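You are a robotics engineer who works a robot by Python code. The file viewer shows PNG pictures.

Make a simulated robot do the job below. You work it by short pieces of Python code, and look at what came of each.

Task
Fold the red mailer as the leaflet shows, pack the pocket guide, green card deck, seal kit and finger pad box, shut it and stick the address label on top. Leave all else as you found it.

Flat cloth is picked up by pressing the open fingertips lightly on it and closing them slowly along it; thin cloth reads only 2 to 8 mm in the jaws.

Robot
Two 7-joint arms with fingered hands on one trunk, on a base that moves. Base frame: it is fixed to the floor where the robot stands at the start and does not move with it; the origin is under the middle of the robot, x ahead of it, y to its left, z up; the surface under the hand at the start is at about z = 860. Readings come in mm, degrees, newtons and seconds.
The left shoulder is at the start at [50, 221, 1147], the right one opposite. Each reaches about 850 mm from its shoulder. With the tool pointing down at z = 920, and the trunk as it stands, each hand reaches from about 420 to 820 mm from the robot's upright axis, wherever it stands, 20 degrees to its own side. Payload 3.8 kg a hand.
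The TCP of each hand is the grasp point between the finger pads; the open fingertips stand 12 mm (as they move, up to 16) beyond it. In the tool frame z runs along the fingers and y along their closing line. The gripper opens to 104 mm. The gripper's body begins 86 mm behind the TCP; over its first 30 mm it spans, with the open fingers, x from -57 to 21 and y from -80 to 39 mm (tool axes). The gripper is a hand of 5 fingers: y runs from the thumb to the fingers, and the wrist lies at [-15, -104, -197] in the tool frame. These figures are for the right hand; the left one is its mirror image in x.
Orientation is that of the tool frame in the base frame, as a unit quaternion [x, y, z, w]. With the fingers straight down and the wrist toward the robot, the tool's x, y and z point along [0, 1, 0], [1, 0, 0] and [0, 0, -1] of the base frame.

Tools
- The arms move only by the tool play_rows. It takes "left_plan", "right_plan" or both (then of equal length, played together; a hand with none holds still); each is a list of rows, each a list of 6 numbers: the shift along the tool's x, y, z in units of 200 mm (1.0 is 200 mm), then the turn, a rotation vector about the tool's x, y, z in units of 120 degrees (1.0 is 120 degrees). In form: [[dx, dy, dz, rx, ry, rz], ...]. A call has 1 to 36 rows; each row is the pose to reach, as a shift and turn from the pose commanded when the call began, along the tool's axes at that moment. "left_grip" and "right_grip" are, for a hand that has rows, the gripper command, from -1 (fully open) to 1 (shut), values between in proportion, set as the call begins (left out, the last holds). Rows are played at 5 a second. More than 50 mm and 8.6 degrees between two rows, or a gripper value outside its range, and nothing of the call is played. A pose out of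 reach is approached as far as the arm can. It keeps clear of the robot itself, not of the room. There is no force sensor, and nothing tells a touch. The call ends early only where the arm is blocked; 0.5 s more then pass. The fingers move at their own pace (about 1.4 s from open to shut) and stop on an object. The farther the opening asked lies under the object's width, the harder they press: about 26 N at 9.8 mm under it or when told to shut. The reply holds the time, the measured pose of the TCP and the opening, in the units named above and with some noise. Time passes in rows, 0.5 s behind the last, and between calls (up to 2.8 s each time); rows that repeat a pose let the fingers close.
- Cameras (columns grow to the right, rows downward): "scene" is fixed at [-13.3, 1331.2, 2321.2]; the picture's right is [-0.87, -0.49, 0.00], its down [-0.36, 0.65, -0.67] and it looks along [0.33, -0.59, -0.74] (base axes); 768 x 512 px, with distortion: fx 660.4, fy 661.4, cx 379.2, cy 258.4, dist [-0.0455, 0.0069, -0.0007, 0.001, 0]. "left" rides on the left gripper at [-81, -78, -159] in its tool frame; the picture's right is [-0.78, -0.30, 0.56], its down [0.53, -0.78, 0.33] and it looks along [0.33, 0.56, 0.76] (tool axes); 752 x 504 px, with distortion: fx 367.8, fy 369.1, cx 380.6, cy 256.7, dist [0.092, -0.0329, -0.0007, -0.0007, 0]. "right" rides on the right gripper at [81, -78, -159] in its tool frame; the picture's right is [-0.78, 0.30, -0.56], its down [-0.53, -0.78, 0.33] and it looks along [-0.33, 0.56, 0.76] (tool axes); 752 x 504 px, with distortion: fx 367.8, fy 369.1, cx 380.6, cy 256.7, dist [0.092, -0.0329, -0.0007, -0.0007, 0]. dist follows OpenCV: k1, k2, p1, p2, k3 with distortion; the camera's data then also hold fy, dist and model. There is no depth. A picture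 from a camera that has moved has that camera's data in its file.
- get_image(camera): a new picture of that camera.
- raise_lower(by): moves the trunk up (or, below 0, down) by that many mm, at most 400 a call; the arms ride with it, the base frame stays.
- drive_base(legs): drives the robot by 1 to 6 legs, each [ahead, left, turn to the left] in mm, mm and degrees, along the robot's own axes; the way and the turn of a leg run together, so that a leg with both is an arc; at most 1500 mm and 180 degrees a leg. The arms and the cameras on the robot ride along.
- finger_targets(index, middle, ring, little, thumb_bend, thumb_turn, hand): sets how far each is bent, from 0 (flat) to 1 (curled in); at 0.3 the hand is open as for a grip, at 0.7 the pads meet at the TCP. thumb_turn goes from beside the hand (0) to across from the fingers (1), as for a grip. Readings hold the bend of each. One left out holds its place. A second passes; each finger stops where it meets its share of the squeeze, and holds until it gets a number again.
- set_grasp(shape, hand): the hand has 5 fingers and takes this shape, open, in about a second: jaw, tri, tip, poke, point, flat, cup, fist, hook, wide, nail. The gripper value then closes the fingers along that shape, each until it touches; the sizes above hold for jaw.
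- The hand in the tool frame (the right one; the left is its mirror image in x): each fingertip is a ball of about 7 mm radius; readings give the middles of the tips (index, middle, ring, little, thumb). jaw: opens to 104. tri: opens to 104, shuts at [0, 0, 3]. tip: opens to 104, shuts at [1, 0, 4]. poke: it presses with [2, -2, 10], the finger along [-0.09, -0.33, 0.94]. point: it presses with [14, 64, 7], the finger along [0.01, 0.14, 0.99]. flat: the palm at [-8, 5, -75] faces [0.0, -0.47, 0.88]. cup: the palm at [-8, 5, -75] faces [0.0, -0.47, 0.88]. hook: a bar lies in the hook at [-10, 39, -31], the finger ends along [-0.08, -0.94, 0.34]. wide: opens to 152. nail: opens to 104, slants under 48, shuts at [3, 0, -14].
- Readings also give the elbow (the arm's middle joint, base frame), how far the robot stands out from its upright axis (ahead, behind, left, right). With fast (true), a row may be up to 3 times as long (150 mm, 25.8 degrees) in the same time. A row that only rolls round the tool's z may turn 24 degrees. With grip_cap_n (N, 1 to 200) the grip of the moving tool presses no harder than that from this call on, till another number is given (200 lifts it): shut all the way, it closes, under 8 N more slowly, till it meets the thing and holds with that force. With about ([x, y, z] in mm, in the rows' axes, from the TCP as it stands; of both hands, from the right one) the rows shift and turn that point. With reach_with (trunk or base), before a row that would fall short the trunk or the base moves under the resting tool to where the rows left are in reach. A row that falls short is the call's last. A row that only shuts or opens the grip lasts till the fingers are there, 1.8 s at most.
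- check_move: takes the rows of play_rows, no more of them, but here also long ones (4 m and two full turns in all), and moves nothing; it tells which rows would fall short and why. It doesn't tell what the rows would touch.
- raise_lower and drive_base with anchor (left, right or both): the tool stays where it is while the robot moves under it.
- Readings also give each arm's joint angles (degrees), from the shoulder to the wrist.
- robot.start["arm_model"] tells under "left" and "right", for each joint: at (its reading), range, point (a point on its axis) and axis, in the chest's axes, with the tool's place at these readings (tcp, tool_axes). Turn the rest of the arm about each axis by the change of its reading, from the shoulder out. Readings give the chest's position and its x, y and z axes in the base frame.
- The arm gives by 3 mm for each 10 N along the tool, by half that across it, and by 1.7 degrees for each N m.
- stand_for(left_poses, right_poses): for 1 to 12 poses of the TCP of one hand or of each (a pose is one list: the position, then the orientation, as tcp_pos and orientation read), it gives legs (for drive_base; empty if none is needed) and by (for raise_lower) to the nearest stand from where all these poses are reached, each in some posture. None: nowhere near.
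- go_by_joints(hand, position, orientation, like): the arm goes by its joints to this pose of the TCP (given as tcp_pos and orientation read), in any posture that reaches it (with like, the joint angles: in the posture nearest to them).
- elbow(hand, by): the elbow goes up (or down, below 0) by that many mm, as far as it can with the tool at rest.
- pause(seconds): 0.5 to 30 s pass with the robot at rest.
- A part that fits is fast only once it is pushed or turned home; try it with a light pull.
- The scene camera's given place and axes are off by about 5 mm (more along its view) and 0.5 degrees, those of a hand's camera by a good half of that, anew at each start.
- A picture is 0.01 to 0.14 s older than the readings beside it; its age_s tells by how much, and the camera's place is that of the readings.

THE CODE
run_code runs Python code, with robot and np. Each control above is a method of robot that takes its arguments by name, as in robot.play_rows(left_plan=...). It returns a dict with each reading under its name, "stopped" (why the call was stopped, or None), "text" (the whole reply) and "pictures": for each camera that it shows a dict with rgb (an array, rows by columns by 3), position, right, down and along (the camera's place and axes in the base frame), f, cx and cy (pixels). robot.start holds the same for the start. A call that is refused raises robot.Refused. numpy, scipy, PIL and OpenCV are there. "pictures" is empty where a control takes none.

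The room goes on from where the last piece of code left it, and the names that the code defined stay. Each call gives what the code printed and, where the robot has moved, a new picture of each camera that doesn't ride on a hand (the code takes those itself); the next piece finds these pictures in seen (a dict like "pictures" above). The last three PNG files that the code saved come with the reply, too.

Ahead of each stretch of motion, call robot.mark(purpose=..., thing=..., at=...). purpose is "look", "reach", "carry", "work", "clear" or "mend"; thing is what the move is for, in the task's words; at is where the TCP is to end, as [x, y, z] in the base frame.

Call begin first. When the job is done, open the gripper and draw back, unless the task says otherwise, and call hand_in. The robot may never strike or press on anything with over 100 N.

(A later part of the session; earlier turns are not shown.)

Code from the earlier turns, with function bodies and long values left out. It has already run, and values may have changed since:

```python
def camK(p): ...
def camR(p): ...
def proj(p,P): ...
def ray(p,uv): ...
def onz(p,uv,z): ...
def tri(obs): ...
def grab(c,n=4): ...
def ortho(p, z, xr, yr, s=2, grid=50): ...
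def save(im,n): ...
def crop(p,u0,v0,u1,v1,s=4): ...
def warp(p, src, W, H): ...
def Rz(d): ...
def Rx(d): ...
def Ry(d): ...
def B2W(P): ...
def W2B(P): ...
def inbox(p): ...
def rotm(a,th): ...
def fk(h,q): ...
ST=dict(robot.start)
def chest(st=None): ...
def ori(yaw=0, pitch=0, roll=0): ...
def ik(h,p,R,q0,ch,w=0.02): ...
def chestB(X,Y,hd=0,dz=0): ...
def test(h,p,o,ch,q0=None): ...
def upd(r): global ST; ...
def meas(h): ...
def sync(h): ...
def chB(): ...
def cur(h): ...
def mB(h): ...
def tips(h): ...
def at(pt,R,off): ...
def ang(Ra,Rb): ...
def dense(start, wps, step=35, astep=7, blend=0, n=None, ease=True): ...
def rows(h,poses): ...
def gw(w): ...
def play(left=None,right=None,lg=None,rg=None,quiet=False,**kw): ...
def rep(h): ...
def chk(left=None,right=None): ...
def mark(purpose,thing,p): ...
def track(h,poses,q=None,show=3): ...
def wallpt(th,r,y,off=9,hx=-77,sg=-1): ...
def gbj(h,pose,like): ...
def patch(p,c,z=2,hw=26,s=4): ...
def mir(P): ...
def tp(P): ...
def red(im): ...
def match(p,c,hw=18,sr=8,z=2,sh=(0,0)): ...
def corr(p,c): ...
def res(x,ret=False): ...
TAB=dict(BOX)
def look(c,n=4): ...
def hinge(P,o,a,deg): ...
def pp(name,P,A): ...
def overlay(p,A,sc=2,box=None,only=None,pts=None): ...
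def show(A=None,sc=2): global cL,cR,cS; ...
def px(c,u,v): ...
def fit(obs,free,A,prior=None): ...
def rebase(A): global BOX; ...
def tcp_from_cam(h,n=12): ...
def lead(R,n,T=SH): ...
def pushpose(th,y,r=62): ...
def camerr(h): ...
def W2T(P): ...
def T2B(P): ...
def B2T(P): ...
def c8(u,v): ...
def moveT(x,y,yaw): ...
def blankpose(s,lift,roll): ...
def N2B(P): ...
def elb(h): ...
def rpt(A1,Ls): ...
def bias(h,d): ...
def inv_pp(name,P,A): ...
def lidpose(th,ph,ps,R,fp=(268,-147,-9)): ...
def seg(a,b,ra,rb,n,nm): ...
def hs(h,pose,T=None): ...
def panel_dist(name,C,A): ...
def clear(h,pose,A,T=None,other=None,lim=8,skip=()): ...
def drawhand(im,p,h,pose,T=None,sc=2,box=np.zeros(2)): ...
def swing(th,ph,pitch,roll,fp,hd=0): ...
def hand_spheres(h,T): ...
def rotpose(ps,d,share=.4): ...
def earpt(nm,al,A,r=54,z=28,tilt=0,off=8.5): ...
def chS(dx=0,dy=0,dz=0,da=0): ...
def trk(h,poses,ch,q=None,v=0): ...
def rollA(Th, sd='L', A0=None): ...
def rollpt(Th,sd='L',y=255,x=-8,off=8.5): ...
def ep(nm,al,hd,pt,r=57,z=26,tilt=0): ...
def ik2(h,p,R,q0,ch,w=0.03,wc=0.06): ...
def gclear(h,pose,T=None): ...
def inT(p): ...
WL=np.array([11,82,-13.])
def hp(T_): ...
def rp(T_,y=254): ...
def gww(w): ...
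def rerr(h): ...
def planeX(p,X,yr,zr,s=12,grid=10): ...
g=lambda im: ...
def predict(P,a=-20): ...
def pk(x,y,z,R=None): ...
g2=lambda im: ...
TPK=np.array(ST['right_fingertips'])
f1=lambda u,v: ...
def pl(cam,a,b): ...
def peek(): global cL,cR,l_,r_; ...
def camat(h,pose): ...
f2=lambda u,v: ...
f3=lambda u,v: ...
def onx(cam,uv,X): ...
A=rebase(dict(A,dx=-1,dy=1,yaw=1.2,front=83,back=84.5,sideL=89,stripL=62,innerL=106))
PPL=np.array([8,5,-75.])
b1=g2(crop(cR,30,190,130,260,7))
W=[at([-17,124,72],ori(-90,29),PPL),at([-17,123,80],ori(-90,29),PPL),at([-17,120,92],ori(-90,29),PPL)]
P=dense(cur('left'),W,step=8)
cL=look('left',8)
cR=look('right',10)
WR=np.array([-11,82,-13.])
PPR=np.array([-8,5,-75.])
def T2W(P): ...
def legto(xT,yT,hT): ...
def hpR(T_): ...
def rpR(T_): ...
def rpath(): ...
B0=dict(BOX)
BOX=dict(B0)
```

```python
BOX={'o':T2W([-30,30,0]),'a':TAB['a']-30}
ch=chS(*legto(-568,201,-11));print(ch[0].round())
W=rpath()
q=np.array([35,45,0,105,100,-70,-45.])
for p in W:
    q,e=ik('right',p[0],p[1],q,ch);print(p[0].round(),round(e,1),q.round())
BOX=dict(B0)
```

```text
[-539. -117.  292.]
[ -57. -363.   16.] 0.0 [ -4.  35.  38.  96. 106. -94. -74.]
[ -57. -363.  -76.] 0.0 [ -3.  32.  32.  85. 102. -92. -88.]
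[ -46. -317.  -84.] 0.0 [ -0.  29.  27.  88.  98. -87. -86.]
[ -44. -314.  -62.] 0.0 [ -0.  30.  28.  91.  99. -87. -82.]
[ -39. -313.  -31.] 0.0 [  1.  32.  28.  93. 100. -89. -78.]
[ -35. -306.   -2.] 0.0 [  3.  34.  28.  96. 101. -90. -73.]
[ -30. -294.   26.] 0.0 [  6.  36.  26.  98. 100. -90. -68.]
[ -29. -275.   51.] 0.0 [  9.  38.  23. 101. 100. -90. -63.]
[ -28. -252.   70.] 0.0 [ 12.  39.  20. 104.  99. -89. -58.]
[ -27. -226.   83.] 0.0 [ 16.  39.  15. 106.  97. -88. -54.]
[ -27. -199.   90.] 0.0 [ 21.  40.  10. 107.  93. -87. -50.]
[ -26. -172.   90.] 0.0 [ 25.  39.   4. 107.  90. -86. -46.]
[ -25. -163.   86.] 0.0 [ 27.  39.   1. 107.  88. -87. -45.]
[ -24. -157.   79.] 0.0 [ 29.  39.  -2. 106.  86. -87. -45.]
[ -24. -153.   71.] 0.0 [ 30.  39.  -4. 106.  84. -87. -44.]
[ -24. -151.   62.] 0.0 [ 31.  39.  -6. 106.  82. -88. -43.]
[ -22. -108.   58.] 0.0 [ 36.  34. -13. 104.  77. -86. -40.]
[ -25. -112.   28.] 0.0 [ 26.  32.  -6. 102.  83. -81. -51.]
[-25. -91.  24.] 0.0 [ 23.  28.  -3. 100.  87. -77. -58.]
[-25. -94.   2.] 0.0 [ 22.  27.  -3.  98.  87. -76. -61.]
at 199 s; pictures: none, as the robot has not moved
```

```python
STAND=(-560,200,-11)
BOX2={'o':T2W([-30,30,0]),'a':TAB['a']-30}
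def reframe(pose,Bfrom,leg=None):
    # pose in frame Bfrom at the stand after leg -> same arm pose at the present stand, in the present box frame
    p=pose[0]@Rz(Bfrom['a']).T+Bfrom['o'];R=Rz(Bfrom['a'])@pose[1]
    if leg is not None:
        x,y,hd=ST['robot x, y, heading'];o=np.array([x,y,0.]);o2=o+Rz(hd)@[leg[0],leg[1],0]
        p=o+Rz(-leg[3])@(p-o2);R=Rz(-leg[3])@R
    return W2B(p),Rz(-BOX['a'])@R
leg=legto(*STAND);print(np.round(leg,1))
PRpark=reframe(at([-45,-303,150],hpR(0),WR),BOX2,leg);print(PRpark[0],B2T(PRpark[0]))
p0,R=cur('right')
WRr=[(p0+[-4,0,60],R),(np.array([-30,-25,125.]),ori(10,14,3)),(np.array([-110,-150,130.]),ori(30,22)),PRpark]
PR=dense(cur('right'),WRr,step=42,astep=7.5,blend=1)
Q,E=trk('right',PR,chB(),v=3);print(len(PR),E.max())
pL,RL=cur('left')
WLl=[(pL+[0,-3,45],RL),(pL+[-5,-3,90],ori(-85,25)),(np.array([-75,45,135.]),ori(-30,12)),(np.array([-84,12,125.]),ori(0,8))]
PL=dense(cur('left'),WLl,step=35,astep=7.5,blend=0.7,n=len(PR))
Q,E=trk('left',PL,chB(),v=3);print(E.max())
TL=np.array(ST['left_fingertips'])
for a,b in zip(PL,PR): print(clear('left',a,A,TL,hs('right',b,TPK),skip=('base',)),clear('right',b,A,TPK,skip=('base',)))
```

```text
[ 68.3 352.5   0.  -25.8]
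[-334.14 -357.63   95.52] [ -77.89 -437.55   95.52]
0 [ -1. -13.  27.] e0.0 [ 62.  26. -64. 100.  33. -58.  40.] el [-398. -269.  136.]
3 [-41. -44. 122.] e0.0 [ 68.  35. -57. 113.  44. -67.  36.] el [-414. -308.  171.]
6 [-110. -145.  128.] e0.0 [ 56.  63. -46. 121.  78. -45.  -1.] el [-544. -372.  202.]
9 [-198. -231.  116.] e0.0 [ 47.  94. -47. 123. 136. -29. -55.] el [-662. -374.  298.]
12 [-289. -316.  103.] e0.0 [ 79. 107. -86. 114. 162. -50. -91.] el [-727. -345.  308.]
15 0.022185900876144804
0 [-25.  87.  42.] e0.0 [ 28.  43. -17. 102.  99. -62. -55.] el [-265.  470.   92.]
3 [-36.  80. 117.] e0.0 [ 35.  49. -18. 116.  84. -60. -23.] el [-247.  486.  122.]
6 [-54.  64. 125.] e0.0 [ 37.  46. -23. 129.  52. -69.  16.] el [-241.  469.  114.]
9 [-72.  48. 133.] e0.0 [ 47.  34. -35. 133.  28. -94.  41.] el [-211.  404.  106.]
12 [-81.  24. 129.] e0.0 [  60.   25.  -51.  126.   18. -113.   65.] el [-179.  344.  132.]
0.021310835385859764
{'indexT>innerL-': 3, 'middleT>innerL-': 5, 'ringT>innerL-': 3} {}
{} {}
{} {}
{} {}
{} {}
{} {}
{} {}
{} {}
{} {}
{} {}
{} {}
{} {}
{} {}
{} {}
{} {}
at 199 s; pictures: none, as the robot has not moved
```

```python
WLl=[(pL+[0,-3,45],RL),(pL+[-5,-3,85],ori(-85,27)),(np.array([-68,45,120.]),ori(-35,22)),(np.array([-80,14,112.]),ori(-3,20))]
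WRr=[(p0+[-4,0,60],R),(np.array([-25,-30,125.]),ori(10,14,3)),(np.array([-60,-190,140.]),ori(25,20))]
PL=dense(cur('left'),WLl,step=35,astep=7.5,blend=0.7);PR=dense(cur('right'),WRr,blend=1,n=len(PL))
G=(np.array([-82,14,52.]),ori(-1,18))
def turnpath(G,B1,B2,n):
    out=[]
    for s in np.linspace(0,1,n+1)[1:]:
        out.append(reframe(G,{'o':B1['o']+(B2['o']-B1['o'])*s,'a':B1['a']+(B2['a']-B1['a'])*s}))
    return out
TP_=turnpath(G,BOX,BOX2,6)
Q,E=trk('left',PL+[G]+TP_,chB(),v=2);print(E.max())
q=Q[-1]
for s in (.25,.5,.75,1):
    q,e=ik('left',*TP_[-1],q,chS(leg[0]*s,leg[1]*s,0,leg[3]*s));print(s,round(e,1),q.round())
Q,E=trk('right',PR,chB());print(E.max(),Q[-1].round())
for a,b in zip(PL,PR): print(clear('left',a,A,TL,hs('right',b,TPK),skip=('base',)),clear('right',b,A,TPK,skip=('base',),lim=20),end=' ')
```

```text
0 [-25.  87.  41.] e0.0 [ 28.  43. -18. 102.  99. -62. -55.] el [-265.  470.   92.]
2 [-30.  84. 102.] e0.0 [ 33.  47. -17. 110.  94. -61. -39.] el [-252.  481.  113.]
4 [-41.  74. 112.] e0.0 [ 29.  49. -17. 122.  74. -55. -13.] el [-263.  492.  112.]
6 [-51.  62. 115.] e0.0 [ 28.  44. -18. 131.  49. -61.  11.] el [-267.  474.   93.]
8 [-62.  51. 118.] e0.0 [ 30.  36. -25. 136.  26. -75.  28.] el [-262.  436.   72.]
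10 [-71.  38. 118.] e0.0 [ 35.  28. -35. 136.   6. -90.  40.] el [-253.  387.   59.]
12 [-76.  24. 115.] e0.0 [  39.   19.  -44.  131.  -10. -104.   48.] el [-247.  335.   56.]
14 [-80.  14. 112.] e0.0 [  43.   12.  -49.  125.  -19. -112.   54.] el [-244.  297.   59.]
16 [-83.  29.  52.] e0.0 [ 33.  22. -48. 129. -12. -99.  55.] el [-267.  361.   44.]
18 [-76.  55.  52.] e0.0 [ 28.  39. -36. 136.  12. -77.  42.] el [-272.  448.   71.]
20 [-61.  74.  52.] e0.0 [ 28.  53. -29. 130.  44. -55.  18.] el [-269.  504.  119.]
0.009322922276436257
0.25 0.0 [ 27.  49. -29. 132.  44. -58.  15.]
0.5 0.0 [ 28.  39. -35. 134.  27. -67.  25.]
0.75 0.0 [ 31.  29. -42. 132.  14. -76.  32.]
1 0.0 [ 35.  19. -47. 124.   3. -81.  37.]
0.0029907527994086545 [ 62.  56. -45. 107.  78. -51.  -4.]
{'indexT>innerL-': 3, 'middleT>innerL-': 5, 'ringT>innerL-': 3} {'wrist>front+': 15, 'indexT>table': 5} {} {} {} {} {} {} {} {} {} {} {} {} {} {} {} {} {} {} {} {} {} {} {} {} {} {} {} {}
at 199 s; pictures: none, as the robot has not moved
```

```python
WLl[-1]=(np.array([-80,16,108.]),ori(-9,20))
PL=dense(cur('left'),WLl,step=35,astep=7.5,blend=0.7);PR=dense(cur('right'),WRr,blend=1,n=len(PL))
mark('reach','red mailer, front wall',WLl[-1][0])
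r=play(left=PL,right=PR)
r=upd(robot.set_grasp(shape='jaw',hand='left'));print(ST['left_bend'],ST['left_fingertips'])
show(A)
```

```text
left t 202.6 tcp [-79.5  16.5 109.1] err [0.5 0.5 1.1] aerr 0.3 w 124.8 q [  43.   18.  -49.  129.  -11. -108.   55.]
   tips [[-84.8, 12.1, 111.3], [-82.8, 26.7, 113.0], [-82.4, 42.5, 115.8], [-72.6, 59.2, 125.1], [-169.2, -77.5, 177.8]]
right t 202.6 tcp [ -57.  -189.3  139.5] err [ 3.   0.7 -0.5] aerr 0.2 w 0.4 q [ 63.  56. -47. 107.  78. -51.  -4.]
   tips [[-56.1, -186.9, 136.5], [-71.0, -206.2, 182.5], [-70.0, -222.3, 189.1], [-67.1, -235.5, 193.6], [-75.0, -190.5, 177.1]]
[0.34, 0.34, 0.36, 0.38, 0.29, 0.91] [[-6.8, 50.9, 5.5], [11.6, 53.8, 4.9], [26.7, 51.7, 1.7], [42.9, 49.8, -14.6], [-10.4, -62.1, 0.9]]
at 204 s; pictures: scene, l.png, r.png, s.png
```

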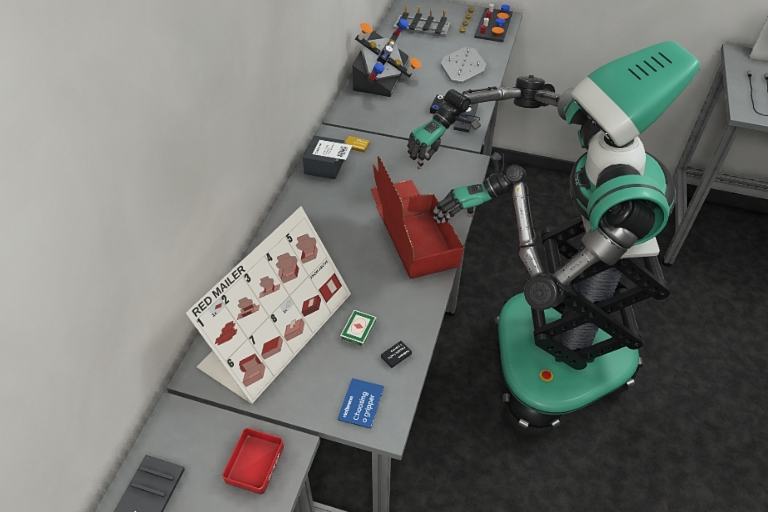

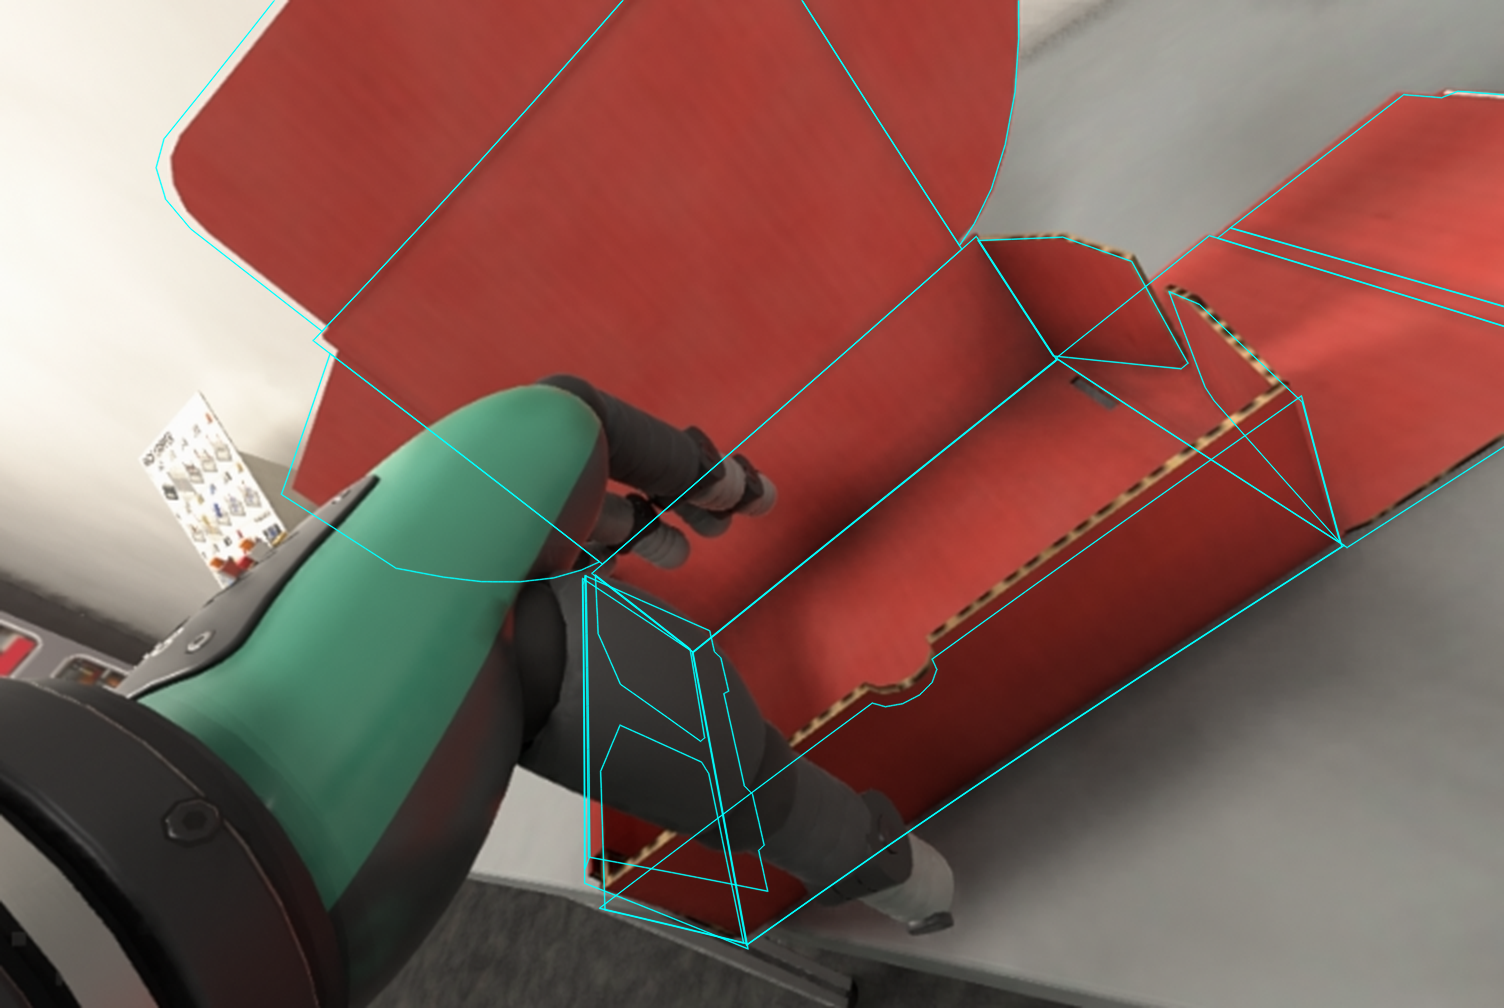

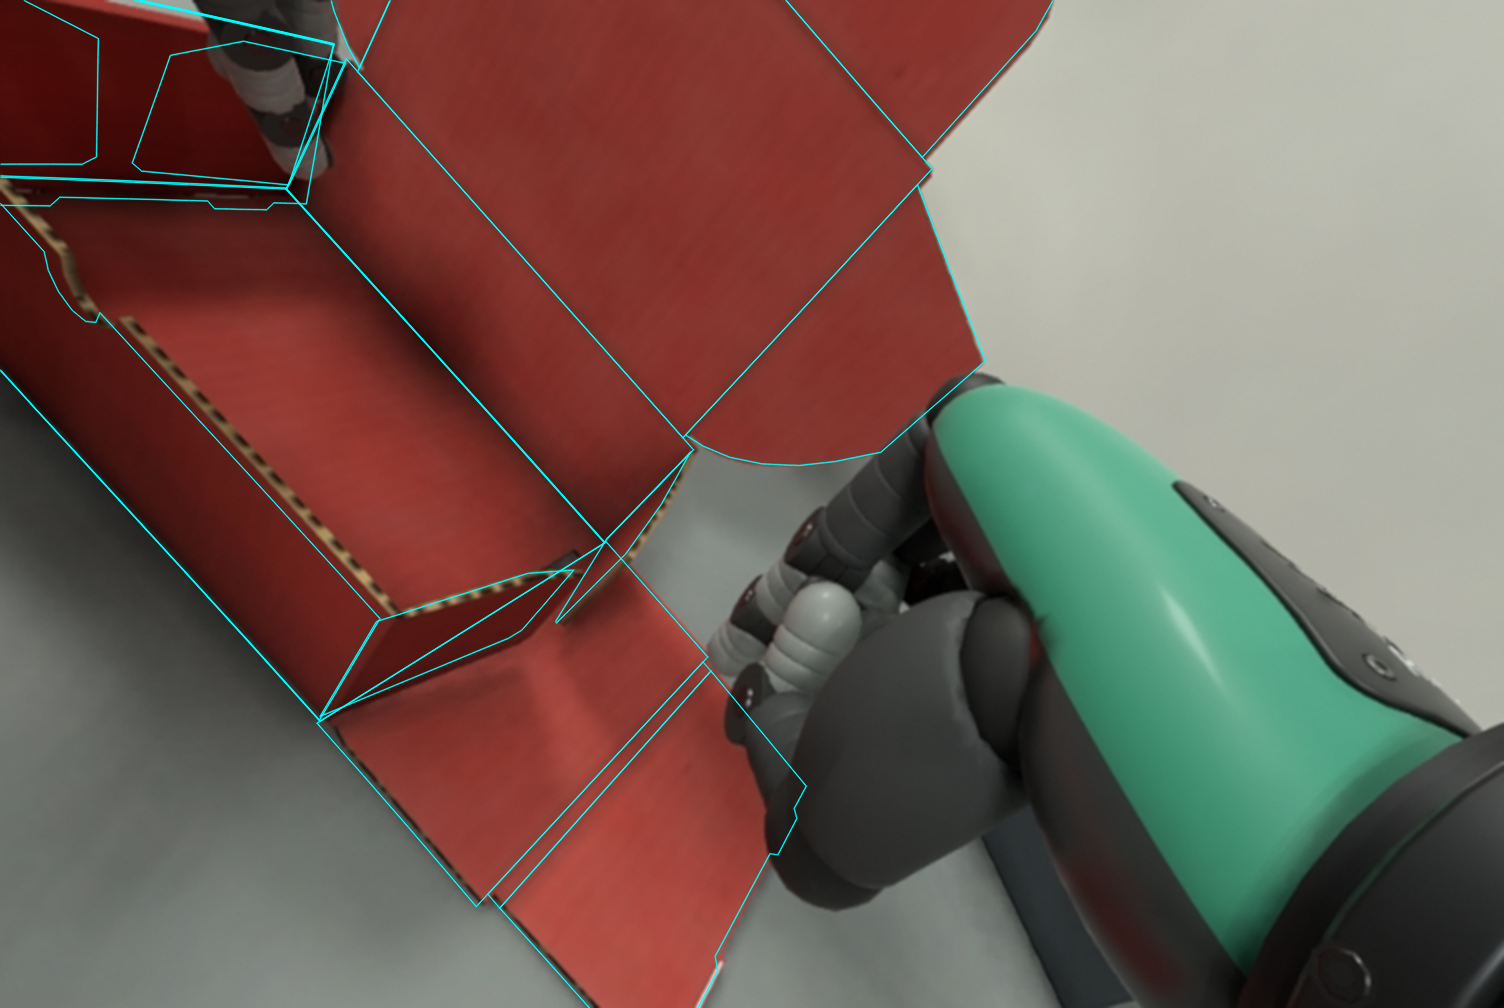

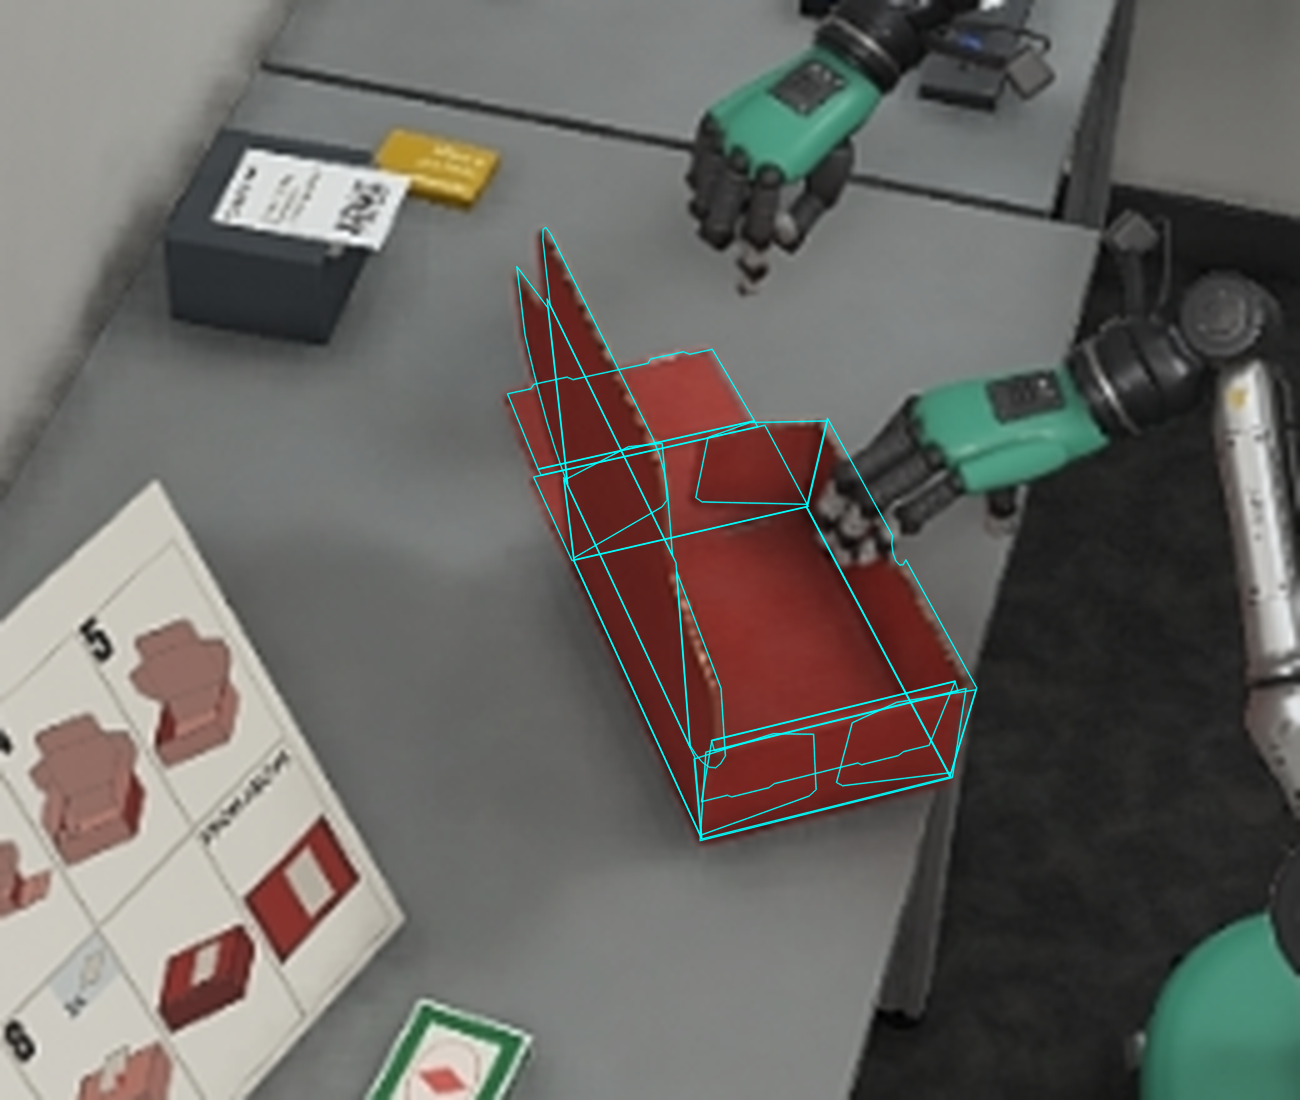

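```python
A.update(front=86,back=84.5,sideL=90,stripL=78,innerL=102)
save(g2(crop(cR,0,0,200,120,7)),'c')
G=(np.array([-81,16,50.]),ori(-7,16))
mark('reach','red mailer, front wall',G[0])
r=play(left=dense(cur('left'),[G],step=20),lg=gw(26),grip_cap_n=200)
r=play(left=[G],lg=1)
show(A)
```

```text
left t 204.8 tcp [-81.9  16.1  52.2] err [-0.9  0.1  2.2] aerr 0.2 w 34.8 q [  38.   19.  -51.  125.  -12. -104.   59.]
   tips [[-60.9, 7.5, 54.1], [-58.5, 24.1, 54.4], [-56.6, 40.4, 58.8], [-57.3, 57.1, 70.3], [-106.6, 19.3, 41.2]]
left t 206.5 tcp [-81.2  16.4  53.1] err [-0.2  0.4  3.1] aerr 0.1 w 0.1 q [  38.   19.  -51.  125.  -12. -104.   59.]
   tips [[-74.6, 9.9, 52.7], [-74.5, 26.8, 50.4], [-75.5, 42.5, 54.1], [-75.8, 57.8, 65.2], [-86.3, 15.8, 48.9]]
at 207 s; pictures: scene, l.png, r.png, s.png
```

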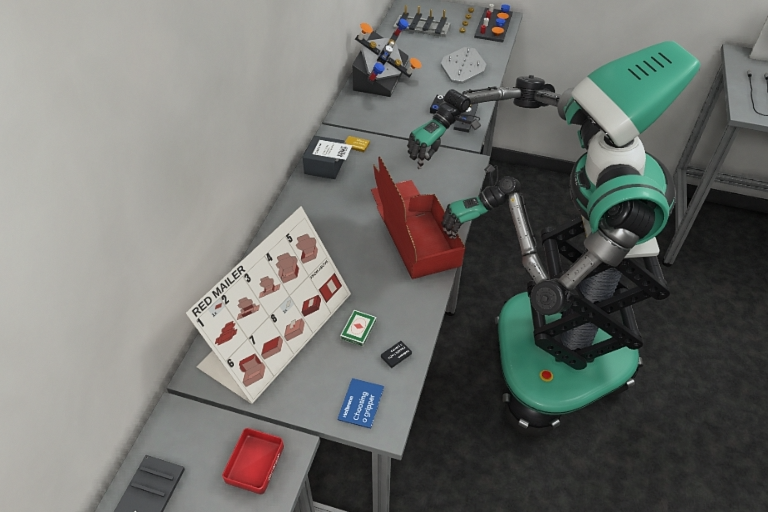

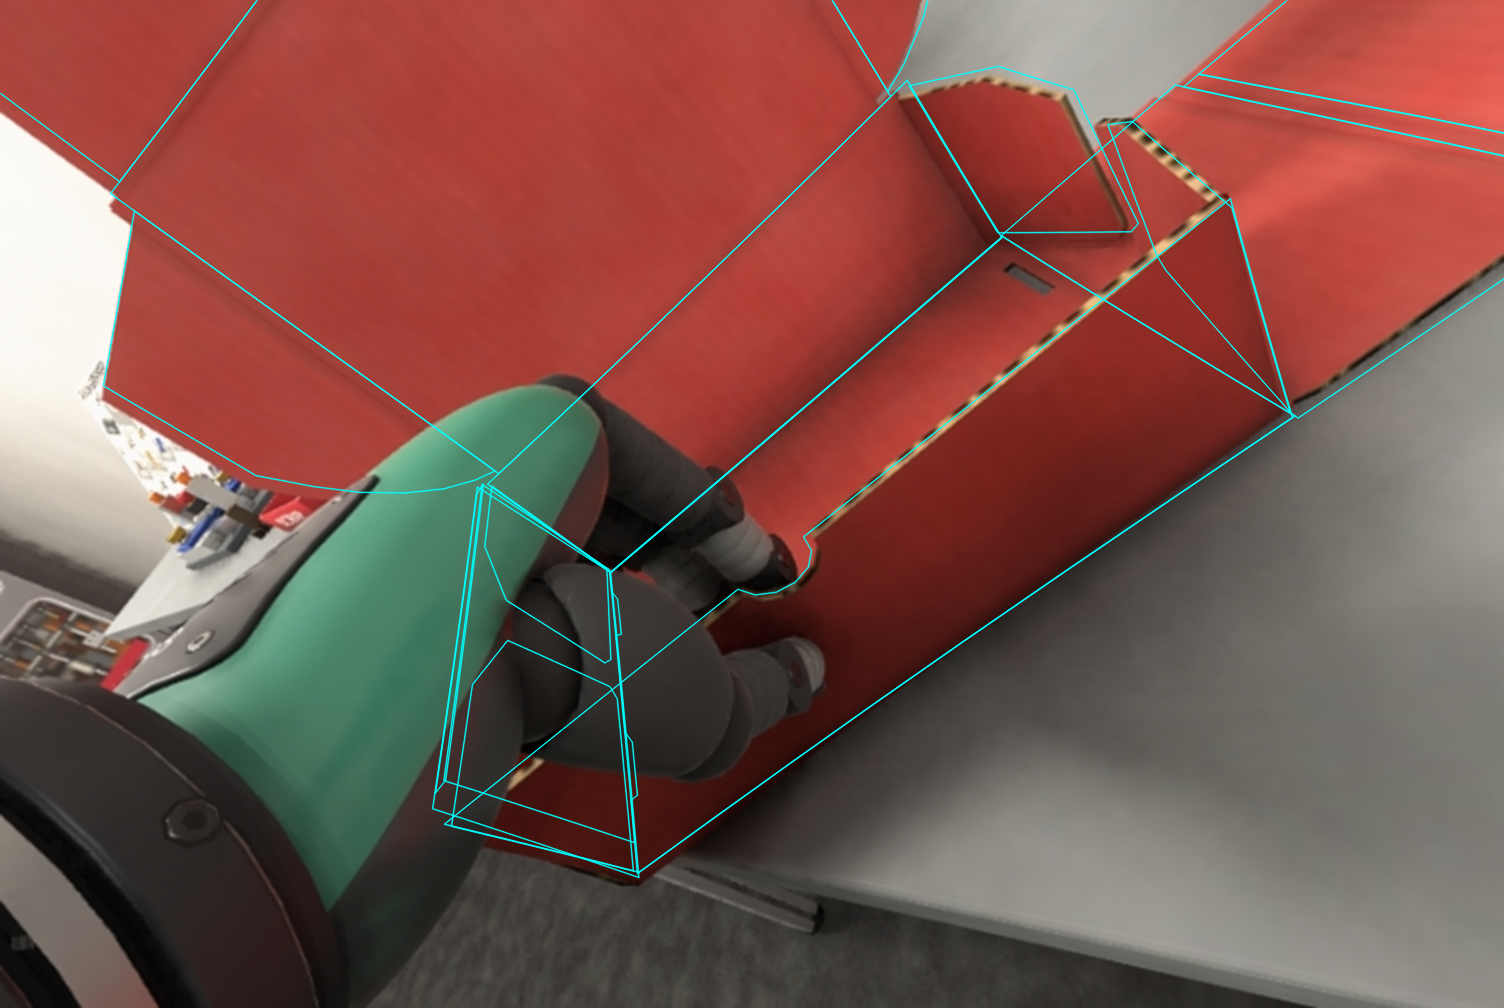

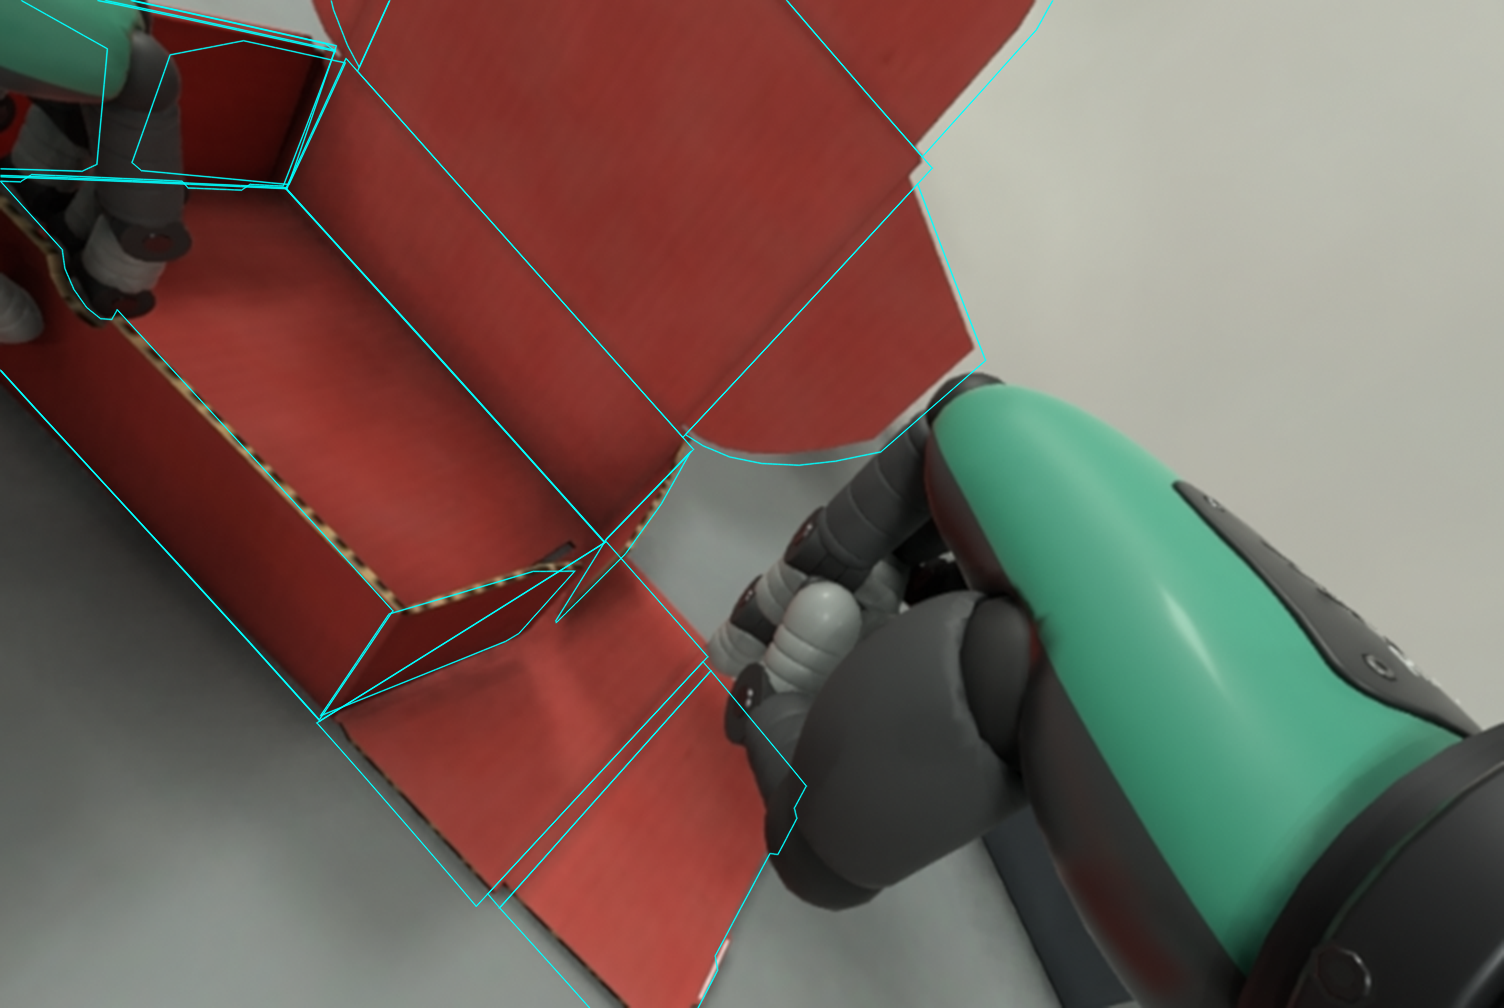

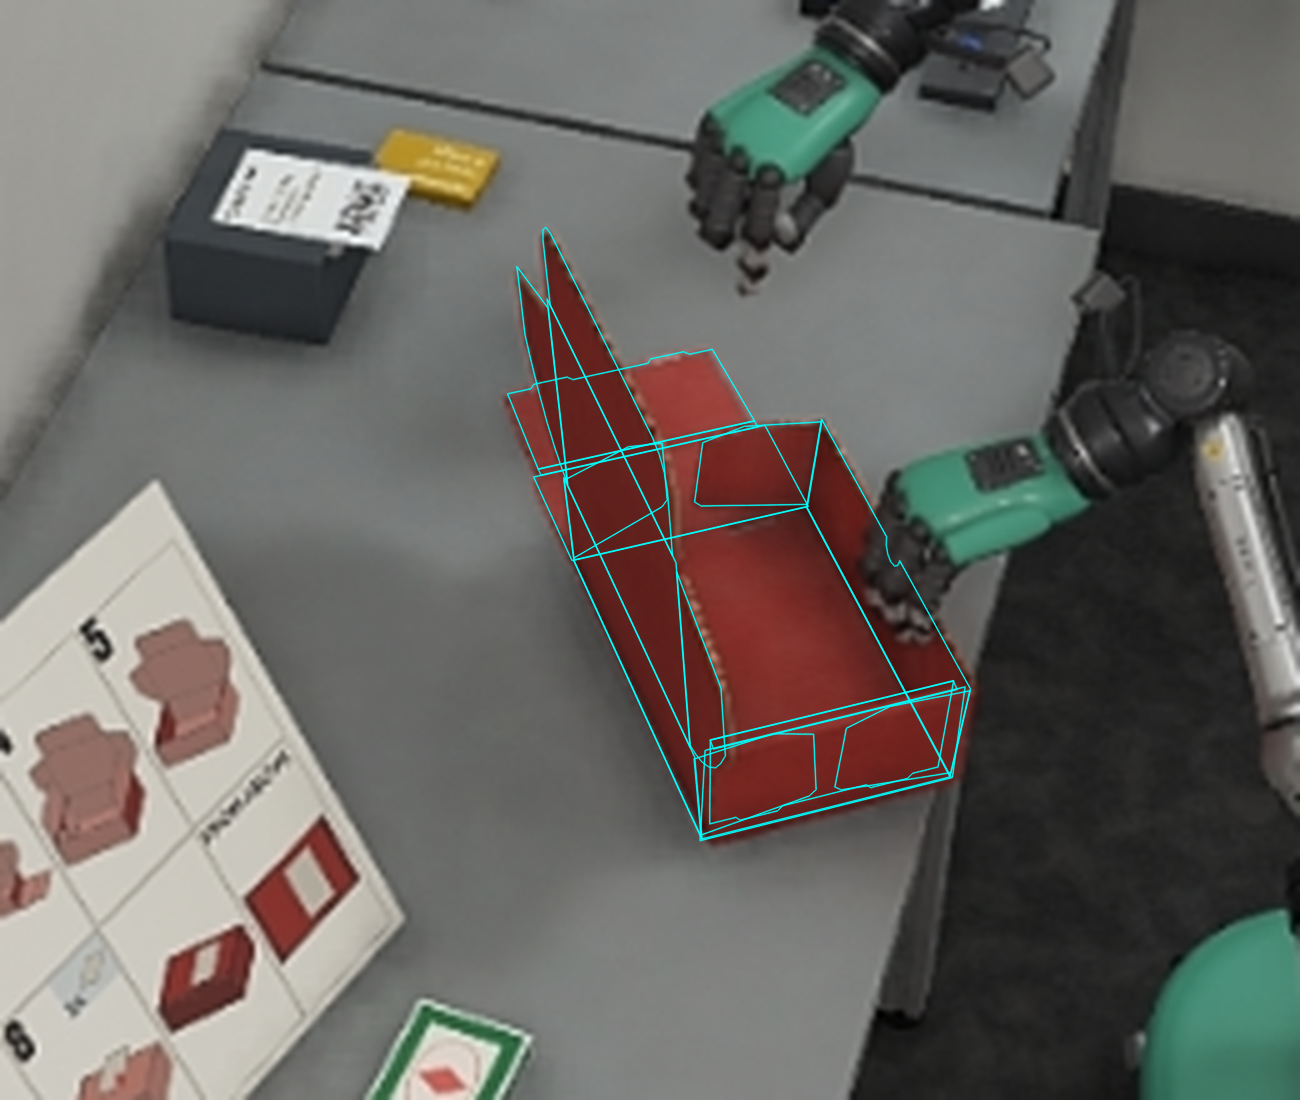

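```python
leg=legto(*STAND)
PRpark=reframe(at([-45,-303,150],hpR(0),WR),BOX2,leg)
ch=chB();q0=np.array(ST['right_joint angles'])
for qi in ([5,45,30,105,105,-90,-55],[15,55,15,110,110,-75,-50],[25,65,0,115,115,-60,-50]):
    q1,e=ik('right',*PRpark,np.array(qi,float),ch);print(q1.round(),round(e,1))
    print([ (ch[1]@fk('right',q0+(q1-q0)*s)[0]+ch[0]).round().tolist() for s in(.2,.4,.6,.8)])
chk(right=dense(cur('right'),[PRpark],step=42,astep=7.5))
```

```text
[ -3.  38.  45. 105. 110. -97. -62.] 0.0
[[-82.0, -200.0, 143.0], [-120.0, -229.0, 140.0], [-172.0, -271.0, 129.0], [-243.0, -317.0, 112.0]]
[ -7.  40.  45. 105. 113. -94. -63.] 0.0
[[-84.0, -201.0, 138.0], [-123.0, -231.0, 132.0], [-176.0, -272.0, 120.0], [-246.0, -317.0, 105.0]]
[-11.  43.  45. 105. 116. -91. -65.] 0.0
[[-86.0, -203.0, 134.0], [-126.0, -232.0, 125.0], [-180.0, -273.0, 112.0], [-249.0, -317.0, 100.0]]
every row is in reach
right fingertips at the last pose, as now bent (base frame): [[585.0, -394.0, 955.0], [595.0, -425.0, 995.0], [611.0, -432.0, 1000.0], [623.0, -437.0, 1004.0], [580.0, -420.0, 990.0]]
at 207 s; pictures: scene
```

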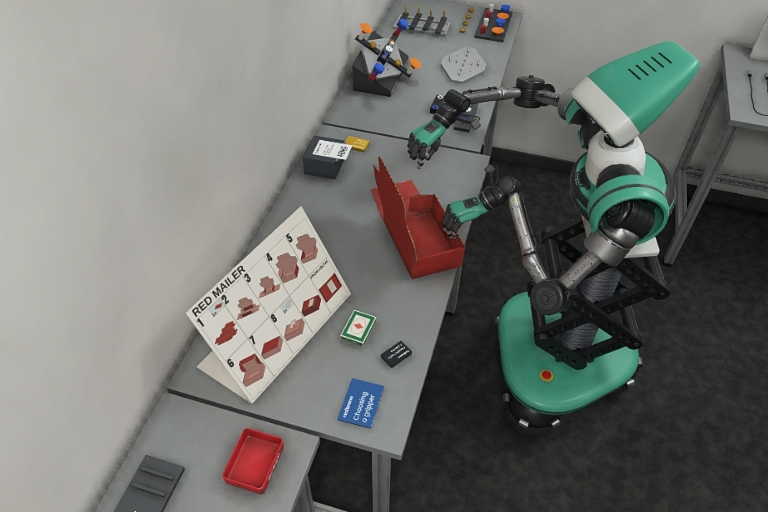

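```python
q1,e=ik('right',*PRpark,np.array([5,45,30,105,105,-90,-55.]),ch)
mark('reach','red mailer, right side wall',PRpark[0])
r=gbj('right',PRpark,q1)
Gc=(G[0]+[0,0,-1],G[1])
TP_=turnpath(Gc,dict(BOX,a=BOX['a']+0.8),BOX2,8)
P=dense(cur('left'),TP_,step=20,astep=5.5)
Q,E=trk('left',P,chB());print(len(P),E.max(),Q[-1].round())
mark('carry','red mailer',P[-1][0])
r=play(left=P)
BOX=dict(BOX2)
show(A)
```

```text
right t 209.6 tcp [-334.5 -357.5   94.4] err [-0.4  0.1 -1.1] aerr 0.2 w 0.4 q [-16.  47.  45. 105. 120. -86. -67.]
   tips [[-333.9, -354.6, 91.9], [-349.8, -383.5, 132.2], [-345.2, -399.5, 137.2], [-339.5, -412.0, 141.0], [-357.1, -368.9, 127.6]]
13 0.004617977386125348 [ 35.  56. -31. 120.  72. -52. -10.]
left t 212.6 tcp [-49.6  79.4  50.9] err [-0.9 -0.1  1.9] aerr 0.4 w 0.1 q [ 36.  57. -33. 120.  72. -51.  -9.]
   tips [[-50.9, 67.8, 48.9], [-39.7, 78.4, 47.2], [-24.9, 89.3, 53.0], [-10.6, 95.2, 64.0], [-53.0, 81.0, 48.5]]
at 213 s; pictures: scene, l.png, r.png, s.png
```

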